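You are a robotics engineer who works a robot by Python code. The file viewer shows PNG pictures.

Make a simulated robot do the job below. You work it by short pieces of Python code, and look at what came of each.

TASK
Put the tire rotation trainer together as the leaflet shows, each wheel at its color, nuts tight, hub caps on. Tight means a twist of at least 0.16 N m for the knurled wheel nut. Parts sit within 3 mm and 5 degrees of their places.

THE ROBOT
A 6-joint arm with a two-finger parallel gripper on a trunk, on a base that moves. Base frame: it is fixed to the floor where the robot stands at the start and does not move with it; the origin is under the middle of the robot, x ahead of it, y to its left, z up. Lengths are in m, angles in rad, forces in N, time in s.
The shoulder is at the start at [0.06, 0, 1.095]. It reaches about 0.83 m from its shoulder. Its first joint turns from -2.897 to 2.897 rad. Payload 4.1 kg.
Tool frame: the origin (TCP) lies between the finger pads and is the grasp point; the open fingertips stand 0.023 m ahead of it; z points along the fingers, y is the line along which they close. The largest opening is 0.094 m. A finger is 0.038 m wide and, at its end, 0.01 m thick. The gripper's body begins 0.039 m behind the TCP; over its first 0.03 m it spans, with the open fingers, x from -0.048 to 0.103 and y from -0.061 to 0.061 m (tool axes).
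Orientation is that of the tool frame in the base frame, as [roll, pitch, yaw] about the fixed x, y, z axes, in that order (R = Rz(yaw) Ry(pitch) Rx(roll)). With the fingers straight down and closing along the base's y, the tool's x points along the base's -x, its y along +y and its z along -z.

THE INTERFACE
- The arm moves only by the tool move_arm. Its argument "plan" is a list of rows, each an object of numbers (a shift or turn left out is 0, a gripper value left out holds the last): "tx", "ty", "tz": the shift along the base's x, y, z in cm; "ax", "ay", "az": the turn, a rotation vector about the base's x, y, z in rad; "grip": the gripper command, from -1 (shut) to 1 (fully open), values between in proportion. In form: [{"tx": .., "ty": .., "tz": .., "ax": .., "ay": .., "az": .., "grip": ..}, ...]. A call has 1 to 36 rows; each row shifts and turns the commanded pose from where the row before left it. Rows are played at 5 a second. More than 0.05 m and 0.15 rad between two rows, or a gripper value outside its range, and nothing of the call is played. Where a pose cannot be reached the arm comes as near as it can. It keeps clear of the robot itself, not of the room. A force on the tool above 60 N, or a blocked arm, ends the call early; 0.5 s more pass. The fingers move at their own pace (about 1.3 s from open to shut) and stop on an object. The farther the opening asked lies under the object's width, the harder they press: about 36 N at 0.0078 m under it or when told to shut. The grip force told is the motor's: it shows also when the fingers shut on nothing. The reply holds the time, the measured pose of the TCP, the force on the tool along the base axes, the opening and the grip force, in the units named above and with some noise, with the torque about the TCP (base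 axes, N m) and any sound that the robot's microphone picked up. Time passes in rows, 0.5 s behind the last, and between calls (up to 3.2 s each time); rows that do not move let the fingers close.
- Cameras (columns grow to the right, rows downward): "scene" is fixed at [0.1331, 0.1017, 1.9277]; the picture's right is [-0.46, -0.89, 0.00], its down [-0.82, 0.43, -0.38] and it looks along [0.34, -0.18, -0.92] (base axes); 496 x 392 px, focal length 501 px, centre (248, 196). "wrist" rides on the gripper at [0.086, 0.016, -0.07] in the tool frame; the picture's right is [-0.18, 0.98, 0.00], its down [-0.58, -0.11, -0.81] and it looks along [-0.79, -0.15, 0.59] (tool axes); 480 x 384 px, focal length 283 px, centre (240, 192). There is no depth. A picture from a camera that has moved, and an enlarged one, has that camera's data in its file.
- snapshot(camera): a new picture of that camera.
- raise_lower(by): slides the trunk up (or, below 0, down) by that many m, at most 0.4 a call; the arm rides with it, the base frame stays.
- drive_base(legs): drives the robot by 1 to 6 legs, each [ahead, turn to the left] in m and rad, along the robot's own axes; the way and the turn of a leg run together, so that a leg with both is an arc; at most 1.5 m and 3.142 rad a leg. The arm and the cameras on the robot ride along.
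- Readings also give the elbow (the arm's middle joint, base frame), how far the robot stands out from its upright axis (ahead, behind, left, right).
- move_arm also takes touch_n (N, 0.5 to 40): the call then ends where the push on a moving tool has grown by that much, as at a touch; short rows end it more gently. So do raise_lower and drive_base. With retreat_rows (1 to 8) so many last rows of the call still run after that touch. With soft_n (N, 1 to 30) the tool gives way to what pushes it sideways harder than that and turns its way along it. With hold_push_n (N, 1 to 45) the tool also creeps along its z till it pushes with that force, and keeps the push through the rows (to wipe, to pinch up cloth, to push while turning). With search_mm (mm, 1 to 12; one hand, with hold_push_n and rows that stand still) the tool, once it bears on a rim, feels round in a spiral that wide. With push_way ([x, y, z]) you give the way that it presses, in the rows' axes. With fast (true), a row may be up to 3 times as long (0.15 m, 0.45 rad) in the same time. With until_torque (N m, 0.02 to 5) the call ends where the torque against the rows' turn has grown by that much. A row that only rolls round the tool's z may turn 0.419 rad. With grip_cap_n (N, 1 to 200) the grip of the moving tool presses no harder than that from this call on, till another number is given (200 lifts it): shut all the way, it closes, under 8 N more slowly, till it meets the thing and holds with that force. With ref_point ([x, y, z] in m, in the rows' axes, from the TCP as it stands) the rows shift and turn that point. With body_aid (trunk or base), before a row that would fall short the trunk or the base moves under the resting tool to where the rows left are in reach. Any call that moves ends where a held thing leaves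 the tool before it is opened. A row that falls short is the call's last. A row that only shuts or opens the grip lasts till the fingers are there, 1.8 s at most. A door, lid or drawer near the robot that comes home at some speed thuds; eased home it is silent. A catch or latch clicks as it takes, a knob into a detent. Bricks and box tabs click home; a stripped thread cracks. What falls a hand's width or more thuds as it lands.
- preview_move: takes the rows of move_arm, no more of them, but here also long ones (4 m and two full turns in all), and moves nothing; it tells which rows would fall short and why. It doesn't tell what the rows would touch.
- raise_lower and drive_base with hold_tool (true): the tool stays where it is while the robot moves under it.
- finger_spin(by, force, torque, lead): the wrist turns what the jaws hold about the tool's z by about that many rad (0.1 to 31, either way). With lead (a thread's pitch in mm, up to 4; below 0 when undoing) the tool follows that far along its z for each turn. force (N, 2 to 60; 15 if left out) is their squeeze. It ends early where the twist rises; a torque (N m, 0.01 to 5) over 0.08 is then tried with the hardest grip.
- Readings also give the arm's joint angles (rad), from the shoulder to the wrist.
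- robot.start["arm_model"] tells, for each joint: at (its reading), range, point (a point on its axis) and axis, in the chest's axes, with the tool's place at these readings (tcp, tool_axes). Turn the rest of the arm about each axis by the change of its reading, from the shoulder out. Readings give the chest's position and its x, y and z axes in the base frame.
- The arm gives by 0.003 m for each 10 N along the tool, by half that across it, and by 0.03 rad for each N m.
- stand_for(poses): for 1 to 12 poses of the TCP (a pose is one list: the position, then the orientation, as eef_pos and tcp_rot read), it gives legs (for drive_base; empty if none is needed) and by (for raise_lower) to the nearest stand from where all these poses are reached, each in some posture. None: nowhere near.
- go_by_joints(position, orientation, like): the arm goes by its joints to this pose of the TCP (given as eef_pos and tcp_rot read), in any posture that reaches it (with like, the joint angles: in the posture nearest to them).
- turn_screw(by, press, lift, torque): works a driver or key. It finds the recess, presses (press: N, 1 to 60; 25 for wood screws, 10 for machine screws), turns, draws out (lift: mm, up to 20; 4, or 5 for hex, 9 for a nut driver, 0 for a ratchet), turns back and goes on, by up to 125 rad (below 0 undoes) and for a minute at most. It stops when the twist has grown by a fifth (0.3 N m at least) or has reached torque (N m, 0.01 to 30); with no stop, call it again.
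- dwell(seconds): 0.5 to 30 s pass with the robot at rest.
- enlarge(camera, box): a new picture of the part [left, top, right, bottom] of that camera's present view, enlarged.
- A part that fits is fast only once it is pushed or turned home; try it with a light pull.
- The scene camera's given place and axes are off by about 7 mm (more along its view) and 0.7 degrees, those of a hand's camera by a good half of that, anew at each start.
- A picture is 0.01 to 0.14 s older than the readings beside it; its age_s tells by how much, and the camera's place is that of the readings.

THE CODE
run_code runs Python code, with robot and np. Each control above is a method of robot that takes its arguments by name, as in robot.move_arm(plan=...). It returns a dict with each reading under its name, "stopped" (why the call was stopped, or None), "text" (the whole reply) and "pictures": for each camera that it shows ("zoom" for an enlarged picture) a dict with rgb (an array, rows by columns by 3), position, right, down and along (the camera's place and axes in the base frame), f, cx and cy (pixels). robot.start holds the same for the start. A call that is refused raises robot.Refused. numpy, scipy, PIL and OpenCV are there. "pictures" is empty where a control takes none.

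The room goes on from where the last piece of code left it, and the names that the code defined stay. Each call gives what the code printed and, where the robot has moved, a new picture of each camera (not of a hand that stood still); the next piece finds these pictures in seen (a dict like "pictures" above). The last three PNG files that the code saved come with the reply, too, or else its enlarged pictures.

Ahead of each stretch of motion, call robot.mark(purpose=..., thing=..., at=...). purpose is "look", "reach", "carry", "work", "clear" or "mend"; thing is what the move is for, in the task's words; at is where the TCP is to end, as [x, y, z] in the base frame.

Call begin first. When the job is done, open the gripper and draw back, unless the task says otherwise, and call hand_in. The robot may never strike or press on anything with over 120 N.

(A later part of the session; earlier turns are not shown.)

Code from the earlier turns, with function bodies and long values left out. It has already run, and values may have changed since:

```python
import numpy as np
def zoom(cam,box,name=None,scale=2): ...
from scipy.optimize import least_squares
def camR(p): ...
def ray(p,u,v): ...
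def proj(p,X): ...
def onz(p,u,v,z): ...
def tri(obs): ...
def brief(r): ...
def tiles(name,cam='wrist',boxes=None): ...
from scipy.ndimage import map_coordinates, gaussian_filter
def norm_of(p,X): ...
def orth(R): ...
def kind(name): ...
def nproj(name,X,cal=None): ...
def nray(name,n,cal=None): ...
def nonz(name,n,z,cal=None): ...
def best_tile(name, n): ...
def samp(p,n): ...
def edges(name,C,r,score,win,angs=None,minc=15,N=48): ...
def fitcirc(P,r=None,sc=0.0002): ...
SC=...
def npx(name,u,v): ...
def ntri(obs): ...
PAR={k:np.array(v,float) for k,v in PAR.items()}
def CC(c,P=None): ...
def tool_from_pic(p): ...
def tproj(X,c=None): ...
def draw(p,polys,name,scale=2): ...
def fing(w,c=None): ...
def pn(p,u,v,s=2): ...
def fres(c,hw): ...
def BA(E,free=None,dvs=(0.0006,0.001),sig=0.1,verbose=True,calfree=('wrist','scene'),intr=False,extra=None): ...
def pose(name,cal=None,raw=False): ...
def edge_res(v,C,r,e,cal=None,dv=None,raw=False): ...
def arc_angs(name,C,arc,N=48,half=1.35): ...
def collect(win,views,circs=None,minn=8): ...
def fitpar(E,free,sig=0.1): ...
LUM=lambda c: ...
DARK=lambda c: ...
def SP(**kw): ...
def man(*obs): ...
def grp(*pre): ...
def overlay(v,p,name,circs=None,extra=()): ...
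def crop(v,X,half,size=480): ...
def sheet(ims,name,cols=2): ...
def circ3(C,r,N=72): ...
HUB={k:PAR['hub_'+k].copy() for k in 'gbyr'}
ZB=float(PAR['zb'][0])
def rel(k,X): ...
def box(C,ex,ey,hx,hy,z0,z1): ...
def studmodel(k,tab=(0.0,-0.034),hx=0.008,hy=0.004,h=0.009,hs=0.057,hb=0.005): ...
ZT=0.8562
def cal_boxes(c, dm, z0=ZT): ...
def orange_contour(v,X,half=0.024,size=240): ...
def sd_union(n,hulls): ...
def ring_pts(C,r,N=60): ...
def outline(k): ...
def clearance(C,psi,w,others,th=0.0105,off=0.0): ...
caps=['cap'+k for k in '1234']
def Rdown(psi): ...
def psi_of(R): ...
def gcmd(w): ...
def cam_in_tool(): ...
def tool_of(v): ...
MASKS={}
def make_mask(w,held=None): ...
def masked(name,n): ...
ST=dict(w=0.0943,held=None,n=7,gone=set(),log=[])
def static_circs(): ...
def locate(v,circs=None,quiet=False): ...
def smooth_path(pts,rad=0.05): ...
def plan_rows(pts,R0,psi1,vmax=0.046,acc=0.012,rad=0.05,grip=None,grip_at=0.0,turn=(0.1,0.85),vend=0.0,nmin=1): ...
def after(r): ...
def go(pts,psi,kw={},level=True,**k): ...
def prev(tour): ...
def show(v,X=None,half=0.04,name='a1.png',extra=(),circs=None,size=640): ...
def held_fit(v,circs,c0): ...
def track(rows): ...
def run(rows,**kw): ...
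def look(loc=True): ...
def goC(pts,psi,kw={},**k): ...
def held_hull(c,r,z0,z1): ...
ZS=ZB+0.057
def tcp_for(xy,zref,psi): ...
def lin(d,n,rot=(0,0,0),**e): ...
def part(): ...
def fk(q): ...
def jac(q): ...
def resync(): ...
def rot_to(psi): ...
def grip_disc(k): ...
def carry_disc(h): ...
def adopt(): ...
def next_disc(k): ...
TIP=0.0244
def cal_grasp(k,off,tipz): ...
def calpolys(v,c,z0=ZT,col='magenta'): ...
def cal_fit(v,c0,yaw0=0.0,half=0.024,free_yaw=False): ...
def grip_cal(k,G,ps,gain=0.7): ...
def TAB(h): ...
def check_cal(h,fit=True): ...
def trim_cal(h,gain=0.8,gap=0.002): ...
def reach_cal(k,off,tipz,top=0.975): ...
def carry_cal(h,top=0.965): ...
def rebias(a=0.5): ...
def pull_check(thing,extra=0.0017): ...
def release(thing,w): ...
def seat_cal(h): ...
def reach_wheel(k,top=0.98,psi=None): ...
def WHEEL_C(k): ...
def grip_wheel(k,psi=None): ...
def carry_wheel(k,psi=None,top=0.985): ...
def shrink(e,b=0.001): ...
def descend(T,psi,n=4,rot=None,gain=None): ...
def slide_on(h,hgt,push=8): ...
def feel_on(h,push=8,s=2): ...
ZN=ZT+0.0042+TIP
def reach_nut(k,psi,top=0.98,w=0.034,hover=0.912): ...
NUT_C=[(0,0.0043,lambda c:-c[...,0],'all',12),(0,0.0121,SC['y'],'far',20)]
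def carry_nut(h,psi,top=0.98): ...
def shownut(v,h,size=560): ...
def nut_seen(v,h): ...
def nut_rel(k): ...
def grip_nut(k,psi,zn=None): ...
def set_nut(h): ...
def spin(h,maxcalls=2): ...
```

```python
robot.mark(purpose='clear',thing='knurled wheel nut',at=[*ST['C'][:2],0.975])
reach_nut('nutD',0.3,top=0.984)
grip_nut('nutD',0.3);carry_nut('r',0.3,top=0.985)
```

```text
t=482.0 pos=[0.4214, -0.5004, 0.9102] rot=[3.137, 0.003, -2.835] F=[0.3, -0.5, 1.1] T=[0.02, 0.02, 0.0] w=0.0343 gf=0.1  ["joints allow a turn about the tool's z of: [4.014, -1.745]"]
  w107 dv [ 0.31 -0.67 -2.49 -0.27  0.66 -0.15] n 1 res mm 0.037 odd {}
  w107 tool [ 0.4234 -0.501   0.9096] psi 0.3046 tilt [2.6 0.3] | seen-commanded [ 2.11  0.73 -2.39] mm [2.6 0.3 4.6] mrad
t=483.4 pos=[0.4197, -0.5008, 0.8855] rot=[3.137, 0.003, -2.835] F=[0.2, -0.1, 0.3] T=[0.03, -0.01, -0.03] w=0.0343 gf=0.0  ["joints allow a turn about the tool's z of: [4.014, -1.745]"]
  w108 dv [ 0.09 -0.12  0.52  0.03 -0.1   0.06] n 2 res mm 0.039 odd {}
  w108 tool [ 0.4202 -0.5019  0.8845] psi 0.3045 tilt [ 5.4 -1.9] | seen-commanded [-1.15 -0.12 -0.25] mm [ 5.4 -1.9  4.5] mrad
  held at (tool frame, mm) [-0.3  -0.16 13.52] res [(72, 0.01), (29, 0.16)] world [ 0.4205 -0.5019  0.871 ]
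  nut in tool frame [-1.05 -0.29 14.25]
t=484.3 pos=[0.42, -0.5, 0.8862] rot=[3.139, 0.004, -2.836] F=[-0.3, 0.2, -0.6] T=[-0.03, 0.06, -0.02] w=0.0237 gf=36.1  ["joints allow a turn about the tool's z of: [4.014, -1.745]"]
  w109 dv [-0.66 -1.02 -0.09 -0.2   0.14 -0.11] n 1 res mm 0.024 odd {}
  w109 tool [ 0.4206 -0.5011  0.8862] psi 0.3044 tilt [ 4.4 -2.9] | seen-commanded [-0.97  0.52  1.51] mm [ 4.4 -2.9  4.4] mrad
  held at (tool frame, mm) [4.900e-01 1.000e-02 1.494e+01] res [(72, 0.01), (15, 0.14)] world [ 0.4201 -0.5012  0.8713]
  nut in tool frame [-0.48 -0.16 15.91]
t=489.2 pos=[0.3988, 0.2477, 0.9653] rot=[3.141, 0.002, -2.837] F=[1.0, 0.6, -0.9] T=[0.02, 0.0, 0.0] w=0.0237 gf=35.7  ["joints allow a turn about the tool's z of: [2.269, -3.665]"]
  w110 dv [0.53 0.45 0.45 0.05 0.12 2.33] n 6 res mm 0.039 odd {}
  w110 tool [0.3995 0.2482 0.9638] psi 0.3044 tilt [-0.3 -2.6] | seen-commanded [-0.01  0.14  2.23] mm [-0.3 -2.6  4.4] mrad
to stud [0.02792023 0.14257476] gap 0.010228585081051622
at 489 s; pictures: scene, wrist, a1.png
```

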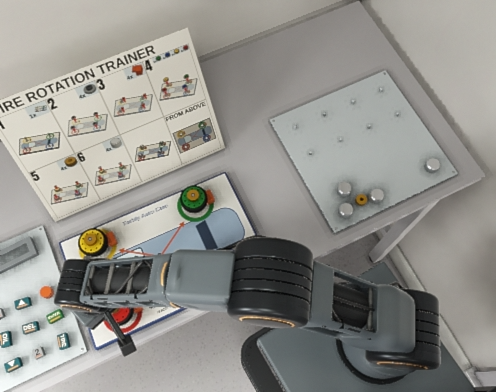

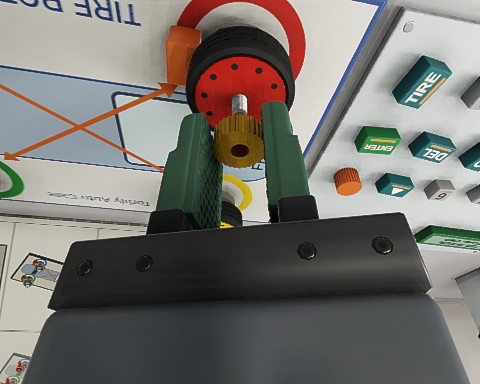

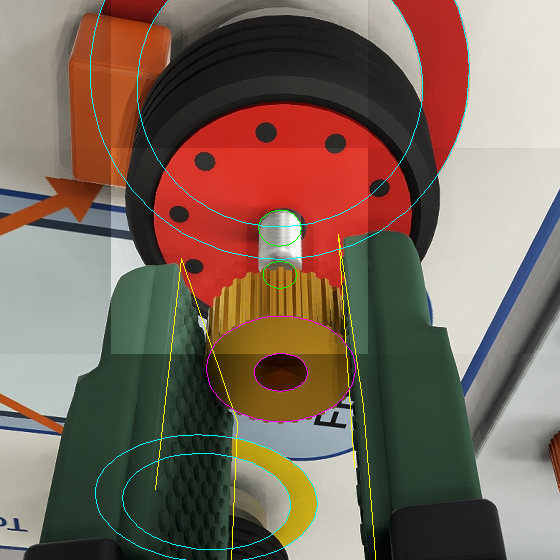

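```python
def spin(h,maxcalls=2,force=24):
    robot.mark(purpose='work',thing='knurled wheel nut (screw tight)',at=list(ST['p']-[0,0,0.004]))
    for i in range(maxcalls):
        r=robot.finger_spin(by=31 if i==0 else 12,force=force,torque=0.24,lead=1.25);after(r);ST['held']=None
        v=look();adopt();zt=nut_seen(v,h);print('  fingertips above wheel',round((ST['p'][2]-TIP-ZB-0.0437)*1000,1))
        if r['stopped'] or zt-ZB>0.0605 or ST['p'][2]-TIP-ZB-0.0437<0.0022: break
    show(v,np.r_[HUB[h],0.92],0.035,extra=[(nproj(v,q),'lime') for q in studmodel(h)[3:4]]+ST['hpolys'],size=480,circs=[])
    return r
dep=set_nut('r')
if 0.0078<dep<0.0105: r=spin('r')
```

```text
t=490.1 pos=[0.399, 0.2473, 0.9548] rot=[3.141, 0.002, -2.837] F=[0.6, -0.6, -1.2] T=[0.01, -0.02, 0.02] w=0.0237 gf=36.3  ["joints allow a turn about the tool's z of: [2.269, -3.665]"]
  w111 dv [-0.18  0.58 -0.16 -1.93 -0.09  0.2 ] n 6 res mm 0.04 odd {}
  w111 tool [0.3999 0.2475 0.9557] psi 0.3046 tilt [-0.5 -1.9] | seen-commanded [ 0.34 -0.48  2.38] mm [-0.5 -1.9  4.6] mrad
to stud [ 0.35938399 -0.55663222] gap 0.002148933403195108
t=491.6 pos=[0.3981, 0.2502, 0.9537] rot=[-3.141, 0.0, -2.837] F=[-0.4, -3.9, -0.3] T=[-0.09, 0.02, 0.03] w=0.0237 gf=36.1 | STOP stopped in row 5: the force on the tool changed by as much as was asked; the commanded pose now lies on the row's line, as far along as the tool got ["joints allow a turn about the tool's z of: [2.269, -3.665]", "stopped in row 5: the force on the tool changed by as much as was asked; the commanded pose now lies on the row's line, as far along as the tool got"]
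  w112 dv [ 0.49 -0.53 -0.2  -1.28 -1.96  0.42] n 6 res mm 0.041 odd {}
  w112 tool [0.3993 0.2488 0.9526] psi 0.3048 tilt [-2.1 -0.1] | seen-commanded [1.000e-02 4.900e-01 1.677e+01] mm [-2.1 -0.1  4.8] mrad
to stud [-0.21639836  0.7223544 ] nut foot below stud tip 0.957176122917458
at 492 s; pictures: scene, wrist, a1.png
```

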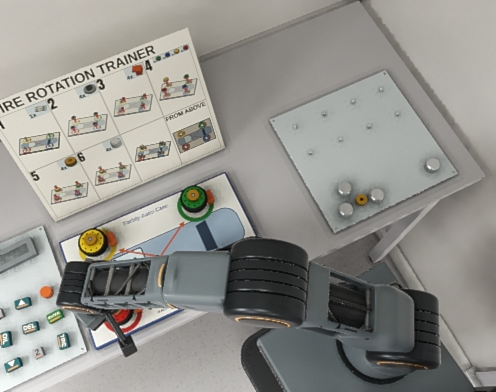

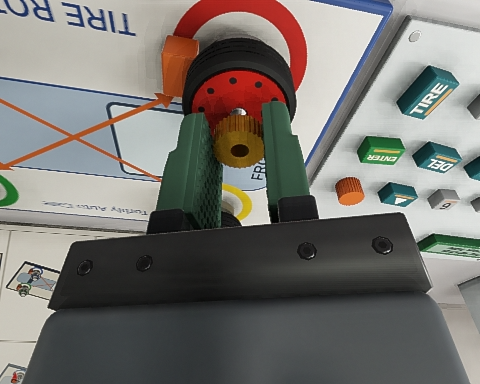

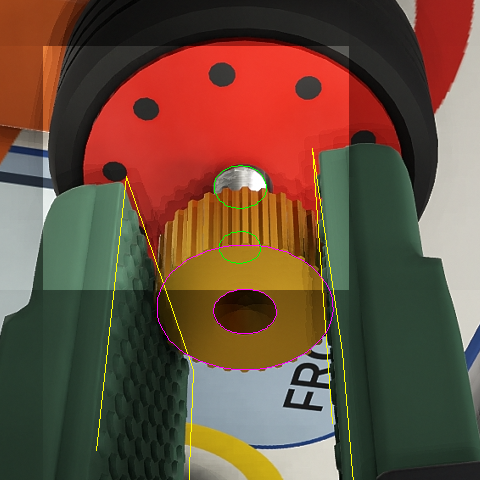

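```python
h='r'
r=run(lin([0.0001,-0.0009,0],1)+lin([0,0,-0.012],8),touch_n=7)
v=look();resync();dep=ZS-(part()[2]-0.014);print('to stud',(part()[:2]-HUB[h])*1000,'nut foot below stud tip',dep*1000)
shownut(v,h,480)
if 0.0078<dep<0.0105: r=spin('r')
```

```text
t=493.7 pos=[0.3983, 0.2481, 0.9458] rot=[3.141, 0.002, -2.837] F=[-0.7, 0.2, 0.5] T=[-0.01, 0.0, 0.0] w=0.0237 gf=35.4 | STOP stopped in row 8: the force on the tool changed by as much as was asked; the commanded pose now lies on the row's line, as far along as the tool got ["joints allow a turn about the tool's z of: [2.269, -3.665]", "stopped in row 8: the force on the tool changed by as much as was asked; the commanded pose now lies on the row's line, as far along as the tool got"]
  w113 dv [-0.06  1.03 -0.72  0.04 -1.86  0.93] n 5 res mm 0.047 odd {}
  w113 tool [0.3993 0.248  0.9447] psi 0.3036 tilt [ 0.1 -0.7] | seen-commanded [-0.08  0.6   4.36] mm [ 0.1 -0.7  3.6] mrad
to stud [-0.20259896 -0.0321349 ] nut foot below stud tip 8.893900360556039
t=553.7 pos=[0.3983, 0.249, 0.9404] rot=[3.139, 0.0, 1.503] F=[-0.1, -0.4, -0.6] T=[0.0, 0.01, 0.03] w=0.038 gf=0.0  ['mean force: [0.04, -0.23, 0.0]', 'fingers rolled: 17.628', 'strokes: 7']
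  w114 dv [ 1.19  1.34 -0.1   0.71  0.23 -0.11] n 4 res mm 0.069 odd {}
  w114 tool [0.4002 0.2497 0.9405] psi -1.6389 tilt [ 0.1 -1.7] | seen-commanded [ 0.78  2.31 -3.81] mm [ 1.8000e+00 -1.0000e+00 -1.9389e+03] mrad
  held at (tool frame, mm) [-0.83  0.07 14.72] res [(67, 0.02), (35, 0.17)] world [0.4002 0.2489 0.9258]
  nut top above board 58.34 side [-0.03  0.01]
  fingertips above wheel 5.8
t=586.7 pos=[0.3978, 0.2487, 0.9399] rot=[-3.141, 0.008, -2.133] F=[-0.3, 0.2, 0.1] T=[-0.01, 0.0, 0.01] w=0.0374 gf=0.1 | STOP the twist at the wrist rose to the torque asked for ['mean force: [0.19, -0.18, 0.12]', 'fingers rolled: 3.194', 'strokes: 4', 'stopped: the twist at the wrist rose to the torque asked for']
  w115 dv [ 0.86  0.09  0.85  0.5  -1.83 -0.93] n 4 res mm 0.044 odd {}
  w115 tool [0.3998 0.2484 0.9388] psi 1.0076 tilt [ 6.4 -6.2] | seen-commanded [-0.39 -1.36 -1.7 ] mm [  -8.3  -10.2 2646.4] mrad
  held at (tool frame, mm) [ 1.04 -0.2  13.4 ] res [(72, 0.01), (31, 0.17)] world [0.3995 0.2475 0.9254]
  nut top above board 58.03 side [-0.01  0.01]
  fingertips above wheel 4.1
at 587 s; pictures: scene, wrist, a1.png
```

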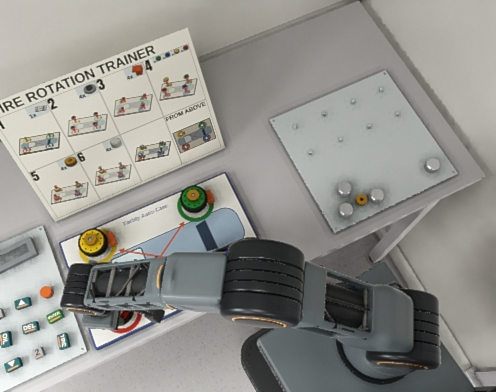

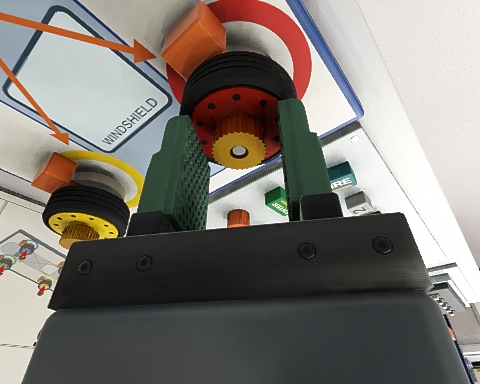

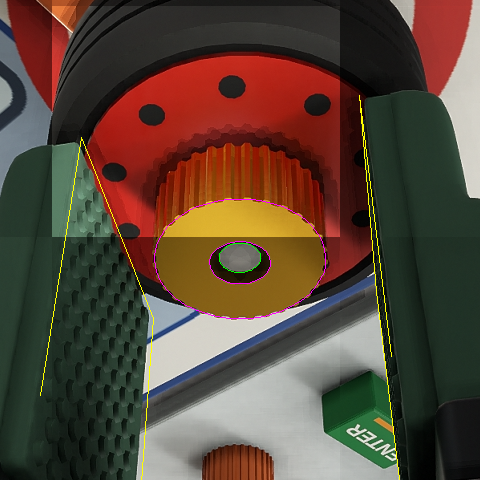

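```python
def on_tool_x(n,x=0.019):
    o,R=cam_in_tool();d=R@np.r_[n,1];return o+d*(x-o[0])/d[0]
pz=robot.enlarge(camera='wrist',box=[255,85,375,215])['pictures']['zoom']
w=ST['w'];grid=[]
for y in (0,0.005,0.010,0.015): grid.append((tproj([[0.019,w/2+y,0.0244],[0.019,w/2+y,-0.015]]),'yellow'))
for z in (0,0.005,0.010,0.015,0.02,0.025): grid.append((tproj([[0.019,w/2,0.0244-z],[0.019,w/2+0.018,0.0244-z]]),'red'))
draw(pz,grid,'a1.png')
res=[]
for ps in np.arange(-2.2,1.75,0.05):
    ex=Rdown(ps)[:2,0];ey=Rdown(ps)[:2,1]
    for off in (-0.006,-0.004,-0.002,0,0.002,0.004,0.006):
        best=max((clearance(PAR['nutC']+lat*ey,ps,0.029,caps,off=off)[0],lat) for lat in (-0.0005,0,0.0005))
        res.append((best[0],round(ps,2),off,best[1]))
for o in (0,0.002,0.004,0.006):
    print(o,sorted([x for x in res if abs(x[2])==o],reverse=True)[:6])
```

```text
0 [(np.float64(2.2), np.float64(1.1), 0, -0.0005), (np.float64(2.1), np.float64(-2.05), 0, 0.0005), (np.float64(2.0), np.float64(-2.0), 0, -0.0005), (np.float64(1.9), np.float64(1.15), 0, 0.0005), (np.float64(1.8), np.float64(1.6), 0, 0.0005), (np.float64(1.6), np.float64(-1.55), 0, -0.0005)]
0.002 [(np.float64(2.6), np.float64(1.65), -0.002, 0.0005), (np.float64(2.5), np.float64(1.2), 0.002, -0.0005), (np.float64(2.5), np.float64(-1.5), 0.002, -0.0005), (np.float64(2.5), np.float64(-1.95), -0.002, 0.0005), (np.float64(2.4), np.float64(-1.45), 0.002, 0), (np.float64(2.3), np.float64(1.7), -0.002, 0.0005)]
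0.004 [(np.float64(3.5), np.float64(-1.4), 0.004, 0), (np.float64(3.4), np.float64(1.7), -0.004, 0.0005), (np.float64(3.3), np.float64(-1.45), 0.004, -0.0005), (np.float64(3.0), np.float64(1.3), 0.004, 0.0005), (np.float64(3.0), np.float64(-1.85), -0.004, 0), (np.float64(2.8), np.float64(-1.35), 0.004, 0.0005)]
0.006 [(np.float64(4.6), np.float64(-1.35), 0.006, -0.0005), (np.float64(4.0), np.float64(-1.3), 0.006, 0.0005), (np.float64(4.0), np.float64(-1.4), 0.006, -0.0005), (np.float64(3.4), np.float64(1.7), -0.006, 0.0005), (np.float64(3.4), np.float64(1.35), 0.006, 0), (np.float64(3.3), np.float64(-1.45), 0.006, -0.0005)]
at 587 s; pictures: a1.png
```

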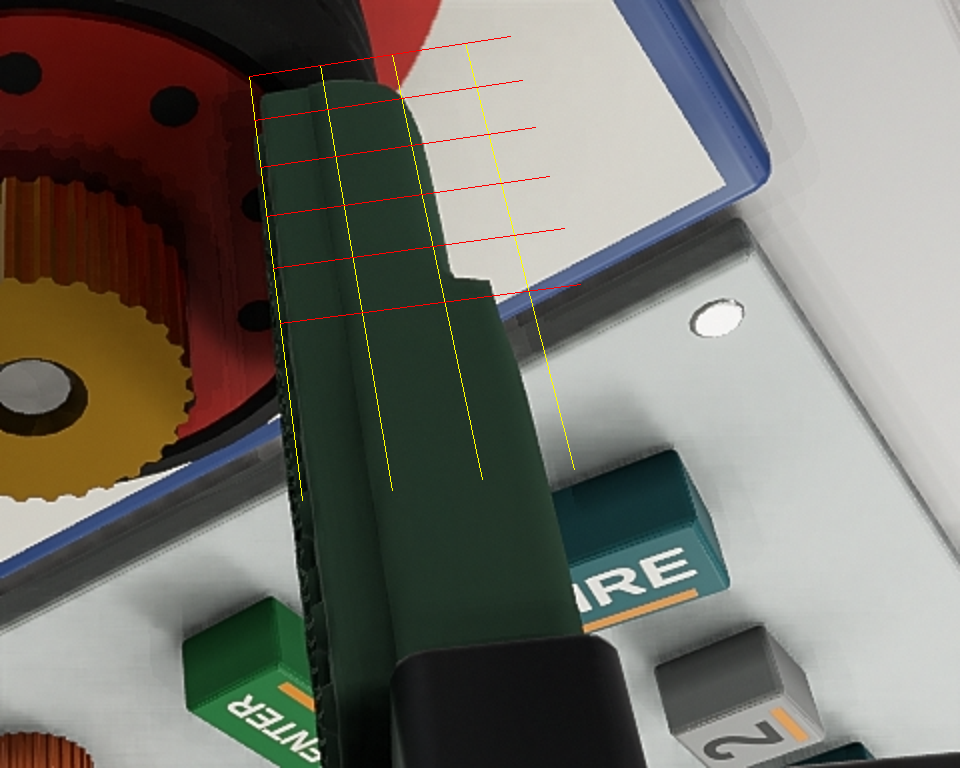

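```python
robot.mark(purpose='clear',thing='knurled wheel nut',at=[*ST['C'][:2],0.975])
reach_nut('nutC',1.11,top=0.985,w=0.029,hover=0.91)
print(clearance(ST['p'],psi_of(ST['R']),ST['w'],caps),(ST['R'].T@(np.r_[PAR['nutC'],0.8703]-ST['p'])*1000).round(2))
```

```text
t=590.9 pos=[0.3788, -0.3235, 0.912] rot=[-3.141, 0.002, -2.032] F=[0.7, -0.2, -0.8] T=[-0.02, 0.0, 0.03] w=0.0282 gf=0.0  ["joints allow a turn about the tool's z of: [4.538, -1.396]"]
  w116 dv [-0.51 -0.42 -1.22 -0.05  0.18 -0.49] n 2 res mm 0.048 odd {}
  w116 tool [ 0.3797 -0.326   0.9112] psi 1.1072 tilt [ 0.  -0.1] | seen-commanded [ 0.55 -1.61  1.18] mm [ 0.  -0.  -2.8] mrad
(np.float64(1.5), 'cap3') [-1.19  1.21 40.88]
at 591 s; pictures: scene, wrist, a1.png
```

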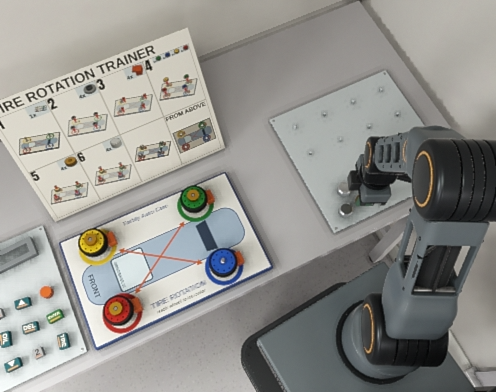

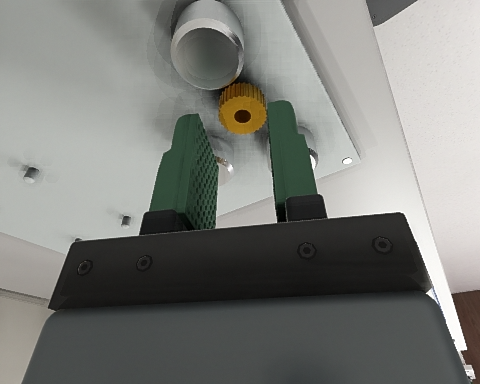

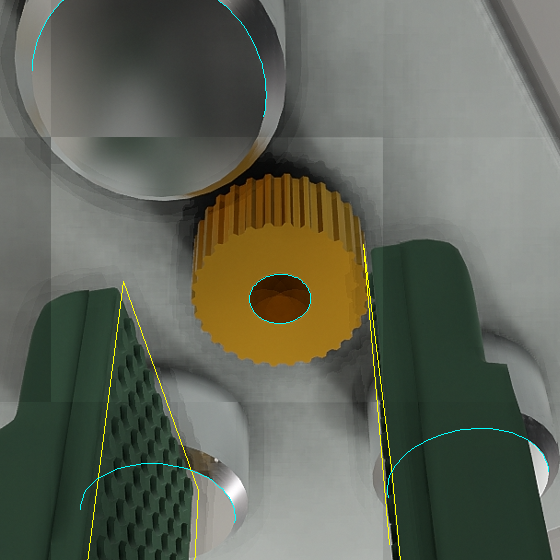

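```python
P=PAR['nutC'];e=shrink(P-ST['p'][:2]);rebias(0.5)
r=run(lin([*e,-0.004],1)+lin([0,0,-0.004],1));v=look()
cl=clearance(ST['p'],psi_of(ST['R']),ST['w'],caps);c=ST['R'].T@(np.r_[P,0.8703]-ST['p']);print(cl,(c*1000).round(2))
if cl[0]>=1.2 and abs(c[1])<0.0012:
    dz=ST['p'][2]-(ZN+0.0005)
    r=run(lin([0,0,-dz],5),touch_n=4);v=look();print(clearance(ST['p'],psi_of(ST['R']),ST['w'],caps));c=nut_rel('nutC')
show(v,np.r_[P,0.866],0.04,size=560)
```

```text
t=591.7 pos=[0.3778, -0.3236, 0.9013] rot=[-3.141, 0.002, -2.032] F=[-0.6, 0.3, -0.1] T=[-0.02, 0.02, 0.01] w=0.0282 gf=0.2  ["joints allow a turn about the tool's z of: [4.538, -1.396]"]
  w117 dv [ 0.17 -1.99 -0.46 -0.15 -0.07 -0.58] n 2 res mm 0.042 odd {}
  w117 tool [ 0.379  -0.3248  0.902 ] psi 1.1077 tilt [-0.4 -1.5] | seen-commanded [-0.2 -0.7 -0.6] mm [-0.4 -1.5 -2.3] mrad
(np.float64(1.8), 'cap3') [-0.43  0.05 31.69]
t=593.2 pos=[0.3752, -0.3235, 0.8854] rot=[-3.141, 0.002, -2.032] F=[1.1, 0.1, -0.5] T=[0.0, -0.01, 0.0] w=0.0282 gf=0.1  ["joints allow a turn about the tool's z of: [4.538, -1.396]"]
  w118 dv [ 1.33 -0.1  -1.48 -0.17 -0.11 -0.66] n 2 res mm 0.046 odd {}
  w118 tool [ 0.3776 -0.3249  0.885 ] psi 1.1082 tilt [-0.  -0.8] | seen-commanded [-1.52 -0.75 -0.94] mm [-0.  -0.8 -1.8] mrad
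(np.float64(0.7), 'cap3')
  held at (tool frame, mm) [-0.25 -0.99 13.88] res [(72, 0.01), (23, 0.17)] world [ 0.3786 -0.3251  0.8711]
  nut in tool frame [-1.04 -1.14 14.66]
at 593 s; pictures: scene, wrist, a1.png
```

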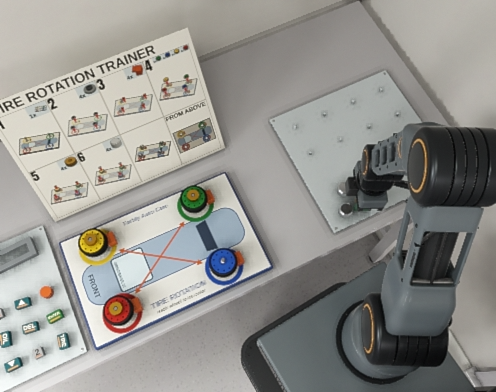

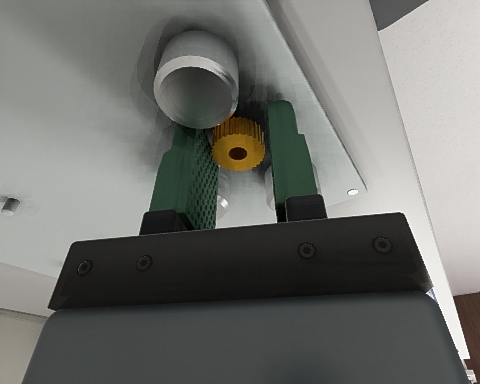

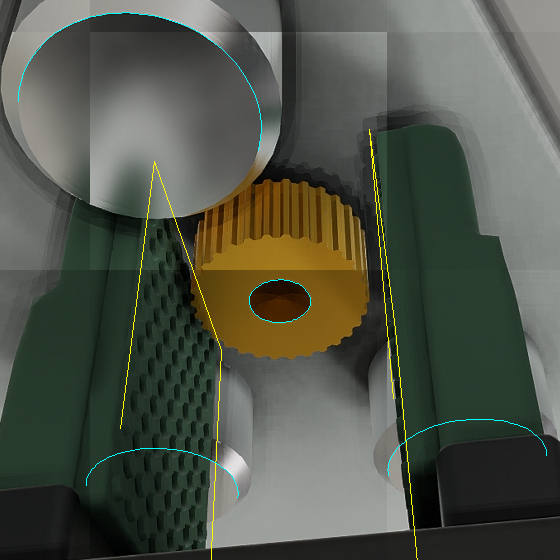

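```python
rebias(0.5)
d=ST['R']@np.array([-0.0009,-0.0007,0])
r=run(lin(d,1)+[dict(grip=-1)]);assert 0.019<r['grip_width']<0.0255
ST['gone'].add('nutC');v=look()
c=held_fit(v,NUT_C,np.array([0,0,0.014]));ST['c']=c+np.array([-0.0008,-0.00015,0.00078]);ST['held']=held_hull(ST['c'],0.0125,0,0.0145)
def carry_nut(h,psi,top=0.98,r0=0.065):
    T=tcp_for(HUB[h],ZS+0.014+0.008,psi)
    robot.mark(purpose='carry',thing='knurled wheel nut',at=list(tcp_for(HUB[h],ZS+0.012,psi)))
    r=goC([[*ST['C'][:2],top-0.008],[*T[:2],top+0.003],T],psi,rad=[r0,0.035],turn=(0.25,0.9))
    v=look();print('to stud',(part()[:2]-HUB[h])*1000,'gap',part()[2]-0.014-ZS)
    show(v,np.r_[HUB[h],0.925],0.05,extra=[(nproj(v,q),'lime') for q in studmodel(h)[3:5]]+[(nproj(v,circ3(part(),r_)),'magenta') for r_ in (0.0043,0.012)],size=560)
carry_nut('b',0.8,top=0.982,r0=0.055)
```

```text
t=594.0 pos=[0.3781, -0.3232, 0.8861] rot=[-3.141, 0.002, -2.032] F=[0.3, 1.1, -1.2] T=[-0.03, 0.01, 0.0] w=0.024 gf=36.1  ["joints allow a turn about the tool's z of: [4.538, -1.396]"]
  w119 dv [ 0.27 -0.33 -0.55 -0.09 -0.01 -0.06] n 1 res mm 0.024 odd {}
  w119 tool [ 0.379  -0.3245  0.8863] psi 1.1077 tilt [ 0.7 -1.2] | seen-commanded [-0.39 -0.47  0.83] mm [ 0.7 -1.2 -2.3] mrad
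  held at (tool frame, mm) [ 1.09  0.   14.77] res [(72, 0.01), (16, 0.15)] world [ 0.3786 -0.3254  0.8715]
t=597.3 pos=[0.3868, 0.0179, 0.9609] rot=[-3.14, 0.0, -2.339] F=[1.1, 0.4, -0.6] T=[0.0, 0.02, -0.03] w=0.024 gf=35.9  ["joints allow a turn about the tool's z of: [3.142, -2.793]"]
  w120 dv [ 0.22 -0.68 -1.36 -0.35 -0.4   0.28] n 6 res mm 0.059 odd {}
  w120 tool [0.3873 0.0184 0.9618] psi 0.8014 tilt [-1.6 -2.6] | seen-commanded [-1.25  0.06  0.56] mm [-1.6 -2.6  1.4] mrad
to stud [-1.20889945  0.03738429] gap 0.008563021621868172
at 597 s; pictures: scene, wrist, a1.png
```

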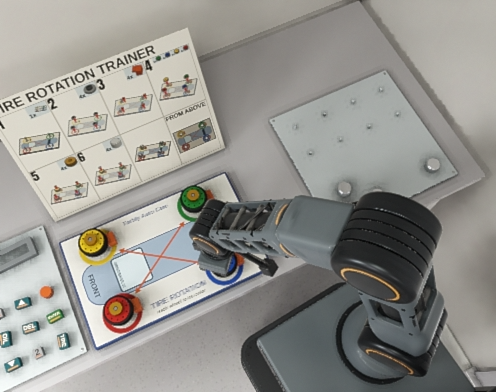

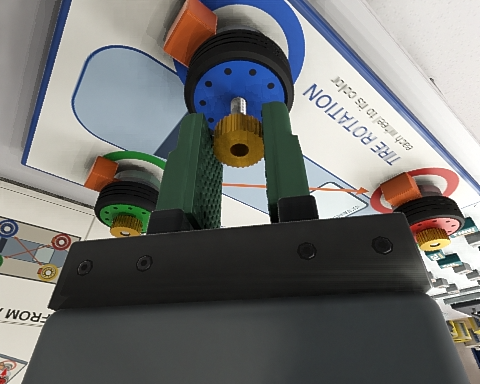

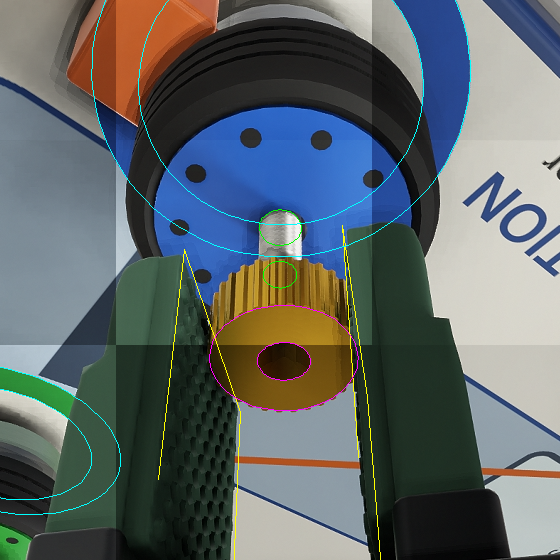

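```python
def set_nut(h):
    e=shrink(HUB[h]-part()[:2]);gap=part()[2]-0.014-ZS
    r=run(lin([*e,-(gap-0.002)*0.55],1)+lin([0,0,-(gap-0.002)*0.45],1))
    v=look();e=HUB[h]-part()[:2];print('to stud',-e*1000,'gap',part()[2]-0.014-ZS)
    e=e*0.5 if np.linalg.norm(e)>0.0008 else e*0
    r=run(lin([*e,-0.001],1)+lin([0,0,-0.0165],11),touch_n=7)
    v=look();resync();dep=ZS-(part()[2]-0.014);print('to stud',(part()[:2]-HUB[h])*1000,'nut foot below stud tip',dep*1000)
    shownut(v,h,480);return dep
dep=set_nut('b')
if 0.0078<dep<0.0105: r=spin('b')
```

```text
t=598.1 pos=[0.3865, 0.0176, 0.9545] rot=[-3.14, 0.0, -2.339] F=[0.5, -0.3, -0.5] T=[0.0, 0.02, 0.04] w=0.024 gf=36.1  ["joints allow a turn about the tool's z of: [3.142, -2.793]"]
  w121 dv [ 0.11  1.26 -0.36  1.18 -1.47 -0.54] n 6 res mm 0.062 odd {}
  w121 tool [0.388  0.0175 0.9544] psi 0.8014 tilt [-2.1 -1.6] | seen-commanded [-1.23 -0.8  -0.27] mm [-2.1 -1.6  1.4] mrad
to stud [-0.49900143 -0.85500471] gap 0.0011687027730059585
t=600.5 pos=[0.3868, 0.0193, 0.9435] rot=[-3.14, 0.0, -2.339] F=[-0.4, -1.3, 0.2] T=[-0.01, 0.04, -0.01] w=0.024 gf=36.4 | STOP stopped in row 9: the force on the tool changed by as much as was asked; the commanded pose now lies on the row's line, as far along as the tool got ["joints allow a turn about the tool's z of: [3.142, -2.793]", "stopped in row 9: the force on the tool changed by as much as was asked; the commanded pose now lies on the row's line, as far along as the tool got"]
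  w122 dv [ 1.56  0.33  0.02  0.13 -0.99 -1.25] n 6 res mm 0.053 odd {}
  w122 tool [0.3883 0.0182 0.9443] psi 0.8008 tilt [-1.2 -1.6] | seen-commanded [-1.21 -0.56  7.15] mm [-1.2 -1.5  0.8] mrad
to stud [-0.2267528  -0.16519613] nut foot below stud tip 8.913169415284084
t=659.6 pos=[0.3876, 0.0165, 0.9408] rot=[3.127, 0.001, 1.147] F=[-0.1, -0.5, -0.6] T=[-0.03, -0.01, 0.0] w=0.0382 gf=0.1  ['mean force: [0.0, 0.05, 0.09]', 'fingers rolled: 18.5', 'strokes: 7']
  w123 dv [ 1.51  1.42 -0.36  0.69 -0.06  0.1 ] n 2 res mm 0.071 odd {}
  w123 tool [0.3887 0.0188 0.9399] psi -1.9966 tilt [ -5.7 -11.5] | seen-commanded [-0.85  0.1  -4.1 ] mm [   14.7   -10.8 -2796.5] mrad
  held at (tool frame, mm) [-0.11  0.08 14.41] res [(72, 0.01), (36, 0.18)] world [0.3889 0.0186 0.9255]
  nut top above board 58.13 side [-0.01  0.01]
  fingertips above wheel 5.1
t=681.2 pos=[0.3878, 0.0165, 0.9407] rot=[-3.137, -0.002, -1.457] F=[0.9, -1.4, -0.3] T=[-0.03, -0.01, 0.02] w=0.0373 gf=0.1 | STOP the twist at the wrist rose to the torque asked for ['mean force: [-0.11, -0.24, 0.14]', 'fingers rolled: 0.471', 'strokes: 2', 'stopped: the twist at the wrist rose to the torque asked for']
  w124 dv [ 1.75 -1.36 -0.01 -0.35 -0.22 -0.93] n 4 res mm 0.071 odd {}
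  w124 tool [0.3882 0.0173 0.9398] psi 1.6808 tilt [-2.9 -4.3] | seen-commanded [-0.42 -1.5  -0.12] mm [   21.6    -8.7 -2605.7] mrad
  held at (tool frame, mm) [-0.29 -0.11 14.52] res [(72, 0.01), (32, 0.15)] world [0.3884 0.0176 0.9252]
  nut top above board 58.18 side [-0.05  0.  ]
  fingertips above wheel 5.0
at 681 s; pictures: scene, wrist, a1.png
```

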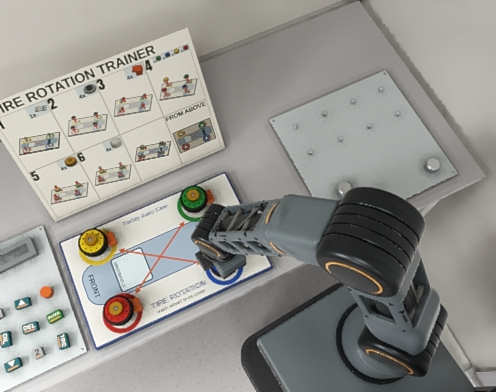

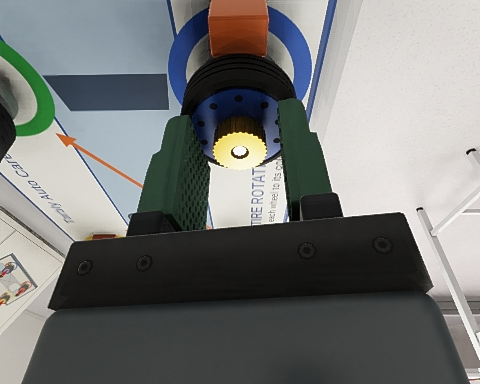

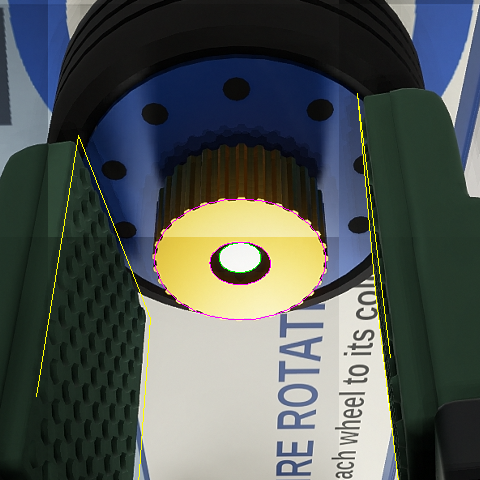

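```python
def axis_z(v,h,e,r_,z0):
    # circle near the stud's axis: fit x,y at fixed height, then meet the axis along the sight line
    s=least_squares(lambda x:edge_res(v,np.r_[x[:2],z0],x[2],e)*0.13/0.00003,np.r_[HUB[h],r_],loss='cauchy',x_scale=0.001)
    o,R=pose(v);d=np.r_[s.x[:2],z0]-o;t=((HUB[h]-o[:2])@d[:2])/(d[:2]@d[:2]);return (o+t*d)[2],s.x[2]
ims=[]
for h_,vs in dict(g=('w97','w98'),y=('w105','w106'),r=('w114','w115'),b=('w123','w124')).items():
    for v_ in vs:
        e1=edges(v_,np.r_[HUB[h_],ZB+0.0581],0.00435,lambda c:-c[...,0],0.0006,N=72,minc=10)
        C=np.r_[HUB[h_],ZS];e2=edges(v_,C,0.0031,LUM,0.0006,angs=arc_angs(v_,C,'far',96,1.9),minc=8)
        z1_,r1=axis_z(v_,h_,e1,0.00435,ZB+0.0581);z2_,r2=axis_z(v_,h_,e2,0.0031,ZS)
        print(h_,v_,len(e1),len(e2),'nut',round((z1_-ZB)*1000,2),'tip',round((z2_-ZB)*1000,2),'diff',round((z1_-z2_)*1000,3),'r',round(r1*1000,2),round(r2*1000,2))
        ims.append(draw(crop(v_,np.r_[HUB[h_],ZB+0.058],0.006,240),[],None,1))
sheet(ims,'a1.png',4)
```

```text
g w97 71 48 nut 58.28 tip 56.93 diff 1.352 r 4.35 2.97
g w98 72 48 nut 58.13 tip 56.91 diff 1.221 r 4.35 3.0
y w105 70 48 nut 58.34 tip 56.98 diff 1.362 r 4.36 2.98
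y w106 72 48 nut 58.05 tip 56.84 diff 1.206 r 4.34 2.97
r w114 67 48 nut 58.35 tip 56.93 diff 1.416 r 4.36 2.98
r w115 72 48 nut 58.04 tip 56.87 diff 1.173 r 4.34 2.98
b w123 72 48 nut 58.14 tip 56.89 diff 1.258 r 4.34 2.98
b w124 72 48 nut 58.18 tip 57.0 diff 1.183 r 4.32 3.0
at 681 s; pictures: a1.png
```

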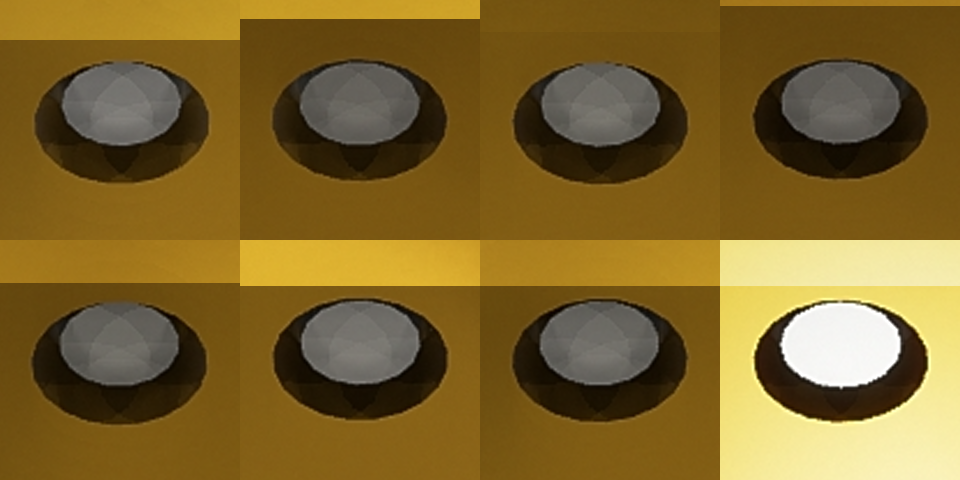

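```python
def nutdiff(v_,h_):
    e1=edges(v_,np.r_[HUB[h_],ZB+0.0581],0.00435,lambda c:-c[...,0],0.0006,N=72,minc=10)
    C=np.r_[HUB[h_],ZS];e2=edges(v_,C,0.0031,LUM,0.0006,angs=arc_angs(v_,C,'far',96,1.9),minc=8)
    z1_,r1=axis_z(v_,h_,e1,0.00435,ZB+0.0581);z2_,r2=axis_z(v_,h_,e2,0.0031,ZS)
    print('  nut above tip',round((z1_-z2_)*1000,3),'-> turned',round((4.933-(z1_-z2_)*1000)/0.199,2),'rad')
ZK=0.9395
def reach_fitted(h,psi):
    robot.mark(purpose='reach',thing='knurled wheel nut (check twist)',at=[*HUB[h],ZK])
    r=goC([[*ST['C'][:2],0.975],[*HUB[h],0.975],[*HUB[h],0.958]],psi,rad=[0.02,0.02],grip=gcmd(0.036))
    v=look()
    r=run(descend([*HUB[h],ZK],psi,n=3));v=look()
    print('  off (tool)',(ST['R'].T@(np.r_[HUB[h],ZK]-ST['p'])*1000).round(2));nutdiff(v,h)
    show(v,np.r_[HUB[h],0.92],0.035,size=480,circs=[])
reach_fitted('g',0.9)
```

```text
t=683.5 pos=[0.543, 0.0104, 0.959] rot=[3.141, 0.002, -2.236] F=[-0.3, 0.0, -0.6] T=[0.0, 0.04, 0.01] w=0.0354 gf=0.0  ["joints allow a turn about the tool's z of: [3.491, -2.443]"]
  w125 dv [ 0.07 -0.42 -0.15  0.77 -0.25 -0.83] n 4 res mm 0.057 odd {}
  w125 tool [0.5441 0.0111 0.9592] psi 0.9025 tilt [1. 1.] | seen-commanded [-0.3   1.    1.24] mm [1.  1.  2.6] mrad
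t=684.5 pos=[0.5419, 0.0106, 0.9387] rot=[3.141, 0.002, -2.236] F=[-0.2, -0.4, -0.1] T=[0.01, 0.0, -0.03] w=0.0354 gf=0.1  ["joints allow a turn about the tool's z of: [3.491, -2.443]"]
  w126 dv [-0.46 -0.56 -0.55  0.37  0.14 -0.99] n 3 res mm 0.063 odd {}
  w126 tool [0.5428 0.0099 0.9384] psi 0.9039 tilt [ 1.8 -0.2] | seen-commanded [-1.63 -0.2  -1.13] mm [ 1.8 -0.2  3.9] mrad
  off (tool) [-1.16 -1.15 -1.13]
  nut above tip 1.193 -> turned 18.8 rad
at 685 s; pictures: scene, wrist, a1.png
```

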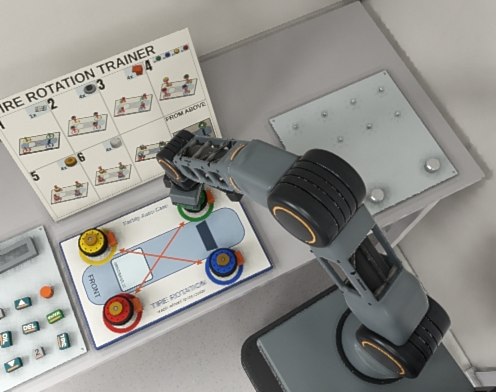

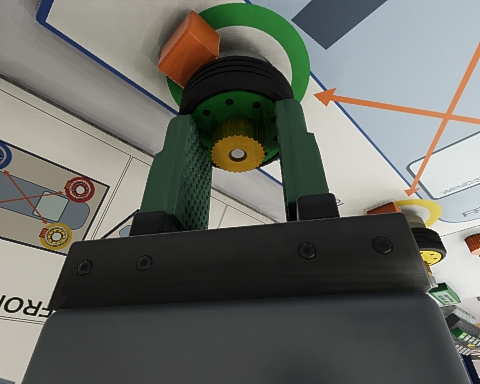

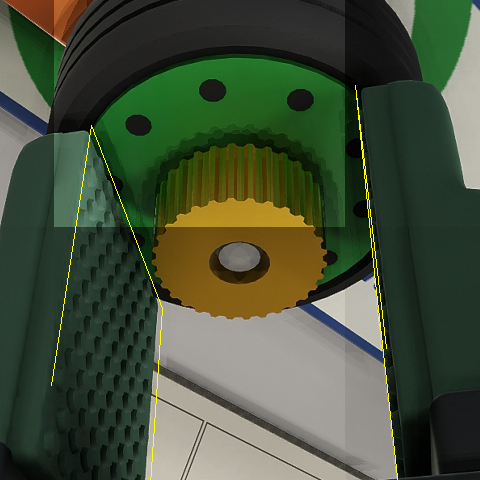

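```python
h='g'
e=shrink(HUB[h]-ST['p'][:2])
robot.mark(purpose='work',thing='knurled wheel nut (check twist)',at=[*HUB[h],ZK])
r=run(lin([*e,0.0003],1)+[dict(grip=-1)])
def twist(n=5):
    t=[robot.dwell(seconds=0.5)['wrist_torque'][2] for _ in range(n)];print('  twist at rest',t,round(float(np.mean(t)),3));return float(np.mean(t))
t0=twist(3);v=look();nutdiff(v,h);vA=v
r=run([dict(az=-0.025)]*10,until_torque=max(0.25-t0,0.05))
t1=twist(5);v=look();nutdiff(v,h)
sheet([draw(crop(x,np.r_[HUB[h],ZB+0.055],0.02),[],None,1) for x in (vA,v)],'a1.png')
```

```text
t=685.4 pos=[0.5435, 0.0115, 0.9403] rot=[3.141, 0.002, -2.236] F=[-0.9, 0.7, -0.1] T=[0.02, -0.01, -0.04] w=0.0234 gf=36.1  ["joints allow a turn about the tool's z of: [3.491, -2.443]"]
  twist at rest [-0.01, -0.01, -0.01] -0.01
  w127 dv [ 0.55 -0.71 -0.75  1.01  0.01 -1.26] n 4 res mm 0.049 odd {}
  w127 tool [0.5443 0.0102 0.9395] psi 0.9030 tilt [ 1.4 -0.8] | seen-commanded [-1.24 -0.04 -0.32] mm [ 1.4 -0.8  3. ] mrad
  nut above tip 1.178 -> turned 18.87 rad
t=689.3 pos=[0.5436, 0.0114, 0.9403] rot=[-3.141, 0.002, -2.353] F=[0.0, 0.4, 0.6] T=[-0.04, 0.03, -0.01] w=0.0233 gf=36.3 | STOP stopped in row 6: the torque grew by the amount asked; the commanded pose is now the measured one ["joints allow a turn about the tool's z of: [3.316, -2.618]", 'stopped in row 6: the torque grew by the amount asked; the commanded pose is now the measured one']
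  twist at rest [-0.01, -0.05, -0.09, -0.04, -0.06] -0.05
  w128 dv [-0.66 -1.    0.37  0.83 -0.7  -0.23] n 4 res mm 0.06 odd {}
  w128 tool [0.5445 0.0103 0.9395] psi 0.7889 tilt [1.3 1.1] | seen-commanded [-1.05  0.05 -0.34] mm [  1.3   1.  138.9] mrad
  nut above tip 1.193 -> turned 18.79 rad
at 692 s; pictures: scene, wrist, a1.png
```

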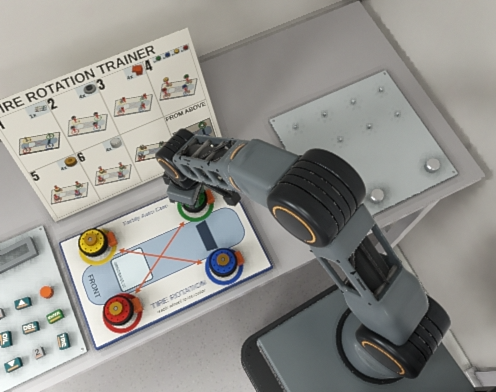

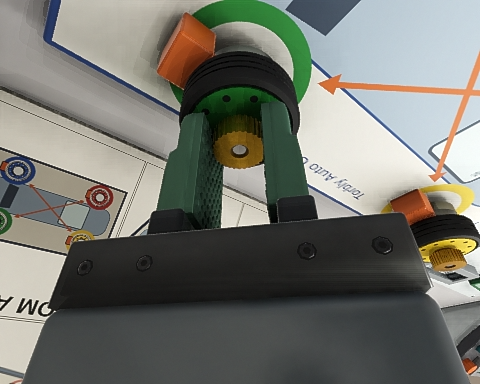

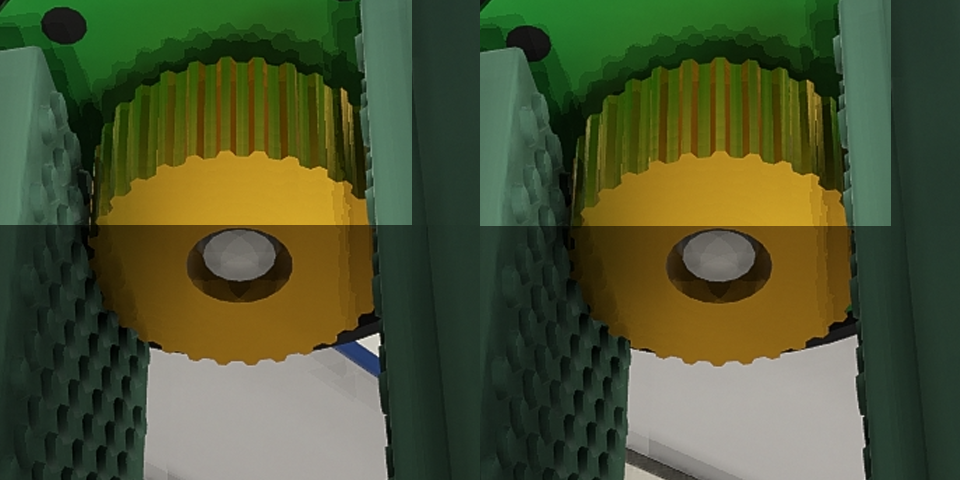

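```python
def knurl(v_,h_):
    o,R=pose(v_);a0=np.arctan2(HUB[h_][1]-o[1],HUB[h_][0]-o[0]);a=a0+np.linspace(-0.75,0.75,300)
    C=np.r_[HUB[h_],ZB+0.0581];e1=edges(v_,C,0.00435,lambda c:-c[...,0],0.0006,N=72,minc=10);cc=fitcirc(nonz(v_,e1,C[2]))[0];C[:2]=cc[:2]
    e=edges(v_,C,0.01195,SC['y'],0.0007,angs=a,minc=10);Q=nonz(v_,e,C[2])[:,:2]-C[:2];th=np.arctan2(Q[:,1],Q[:,0]);rr=np.hypot(*Q.T);rr=rr-np.polyval(np.polyfit(th-a0,rr,2),th-a0)
    amp={n:np.sum(rr*np.exp(1j*n*th)) for n in range(24,44)};n=max(amp,key=lambda n:abs(amp[n]));return n,amp,len(e)
K={x:knurl(x,'g') for x in ('w98','w126','w127','w128')};N_=K['w126'][0]
for x,(n,amp,m) in K.items(): print(x,n,m,'phase rad',round(np.angle(amp[N_])/N_,4),'period',round(2*np.pi/N_,4))
```

```text
w98 29 202 phase rad -0.0549 period 0.2167
w126 29 190 phase rad -0.0515 period 0.2167
w127 29 149 phase rad -0.0569 period 0.2167
w128 29 165 phase rad -0.0488 period 0.2167
at 692 s; pictures: none, as the robot has not moved
```

```python
adopt();release('knurled wheel nut',0.04)
def edges_any(name,C,r,win,angs,minc=8):
    out=[]
    for a in angs:
        e=np.array([np.cos(a),np.sin(a),0]);t=np.linspace(-win,win,61);n=nproj(name,np.asarray(C)+np.outer(r+t,e))
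        if masked(name,n[0]) or masked(name,n[-1]): continue
        p=best_tile(name,n[[0,-1]])
        if p is None or p['f']<400: continue
        s=gaussian_filter(samp(p,n),(1.0,0));g=np.linalg.norm(np.gradient(s,axis=0),axis=1);i=np.argmax(g[3:-3])+3
        lo=hi=i
        while lo>0 and g[lo-1]>0.4*g[i]: lo-=1
        while hi<60 and g[hi+1]>0.4*g[i]: hi+=1
        if g[lo:hi+1].sum()<minc or lo==0 or hi==60: continue
        w=g[lo:hi+1]-0.4*g[i];k=(w*np.arange(lo,hi+1)).sum()/w.sum();out.append([np.interp(k,np.arange(61),n[:,0]),np.interp(k,np.arange(61),n[:,1])])
    return np.array(out).reshape(-1,2)
CAP_C=[(0,0.0129,'all'),(-0.0027,0.015,'near'),(-0.0197,0.015,'near')]
def cap_fit(v,c0,sz=0.0008):
    p,R=tool_of(v);c=np.array(c0,float);keep=MASKS[v];MASKS[v]=make_mask(ST['w']-0.0005)
    for win in (0.0022,0.0012,0.0007):
        Es=[]
        for dz,r_,arc in CAP_C:
            C=p+R@c+[0,0,dz];e=edges_any(v,C,r_,win,arc_angs(v,C,arc,72))
            if len(e)>=4: Es.append((dz,r_,e))
        def f(x,split=False):
            o=[edge_res(v,p+R@x+[0,0,dz],r_,e)*0.13 for dz,r_,e in Es]
            if split: return o
            o=np.concatenate(o)/0.00015;return np.r_[np.sign(o)*np.sqrt(np.log1p(o*o)),(x-c0)/np.array([0.002,0.002,sz])]
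        c=least_squares(f,c,x_scale=0.001).x
    MASKS[v]=keep
    print('  cap at (tool, mm)',(c*1000).round(2),'start',(np.array(c0)*1000).round(2),'res',[(len(o),round(float(np.median(np.abs(o)))*1000,2)) for o in f(c,True)],'world',(p+R@c).round(4))
    ST['hpolys']=[(nproj(v,circ3(p+R@c+[0,0,dz],r_)),'magenta') for dz,r_,_ in CAP_C];return c
ZC=ZT+0.006+TIP;CAPTOP=0.8759
def reach_cap(k,psi,top=0.985):
    P=PAR[k]
    robot.mark(purpose='reach',thing='hub cap',at=[*P,ZC])
    r=goC([[*ST['C'][:2],top],[*P,top-0.008],[*P,0.915]],psi,rad=[0.02,0.045],grip=gcmd(0.041),grip_at=0.25)
    v=look();c=cap_fit(v,ST['R'].T@(np.r_[P,CAPTOP]-ST['p']));show(v,np.r_[P,0.868],0.04,size=480,extra=ST['hpolys'],circs=[]);return c
c=reach_cap('cap3',0.4)
```

```text
t=692.6 pos=[0.5436, 0.0116, 0.9402] rot=[-3.141, 0.001, -2.348] F=[-0.7, 0.3, 0.1] T=[0.0, -0.02, 0.01] w=0.0404 gf=0.0  ['mean force: [-0.13, -0.1, -0.17]', "joints allow a turn about the tool's z of: [3.316, -2.618]"]
  w129 dv [-0.64 -0.98  0.45  0.69 -0.32 -0.26] n 4 res mm 0.059 odd {}
  w129 tool [0.5445 0.0104 0.9394] psi 0.7890 tilt [1.1 1.4] | seen-commanded [-0.    0.11 -0.05] mm [-0.2  0.3  0.1] mrad
t=696.0 pos=[0.3701, -0.359, 0.9141] rot=[3.136, 0.004, -2.734] F=[0.0, -0.7, -0.9] T=[0.0, -0.01, -0.03] w=0.0404 gf=0.0  ["joints allow a turn about the tool's z of: [4.014, -1.92]"]
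  w130 dv [-0.66 -0.72 -0.56  0.34  0.26 -0.78] n 2 res mm 0.016 odd {}
  w130 tool [ 0.37   -0.3601  0.9139] psi 0.4056 tilt [ 2.1 -2.5] | seen-commanded [-1.2  -0.25 -1.11] mm [ 2.1 -2.4  5.6] mrad
  cap at (tool, mm) [-0.5  -0.18 37.14] start [-1.08 -0.28 37.99] res [(69, 0.02), (36, 0.03), (26, 0.05)] world [ 0.3706 -0.3599  0.8768]
at 696 s; pictures: scene, wrist, a1.png
```

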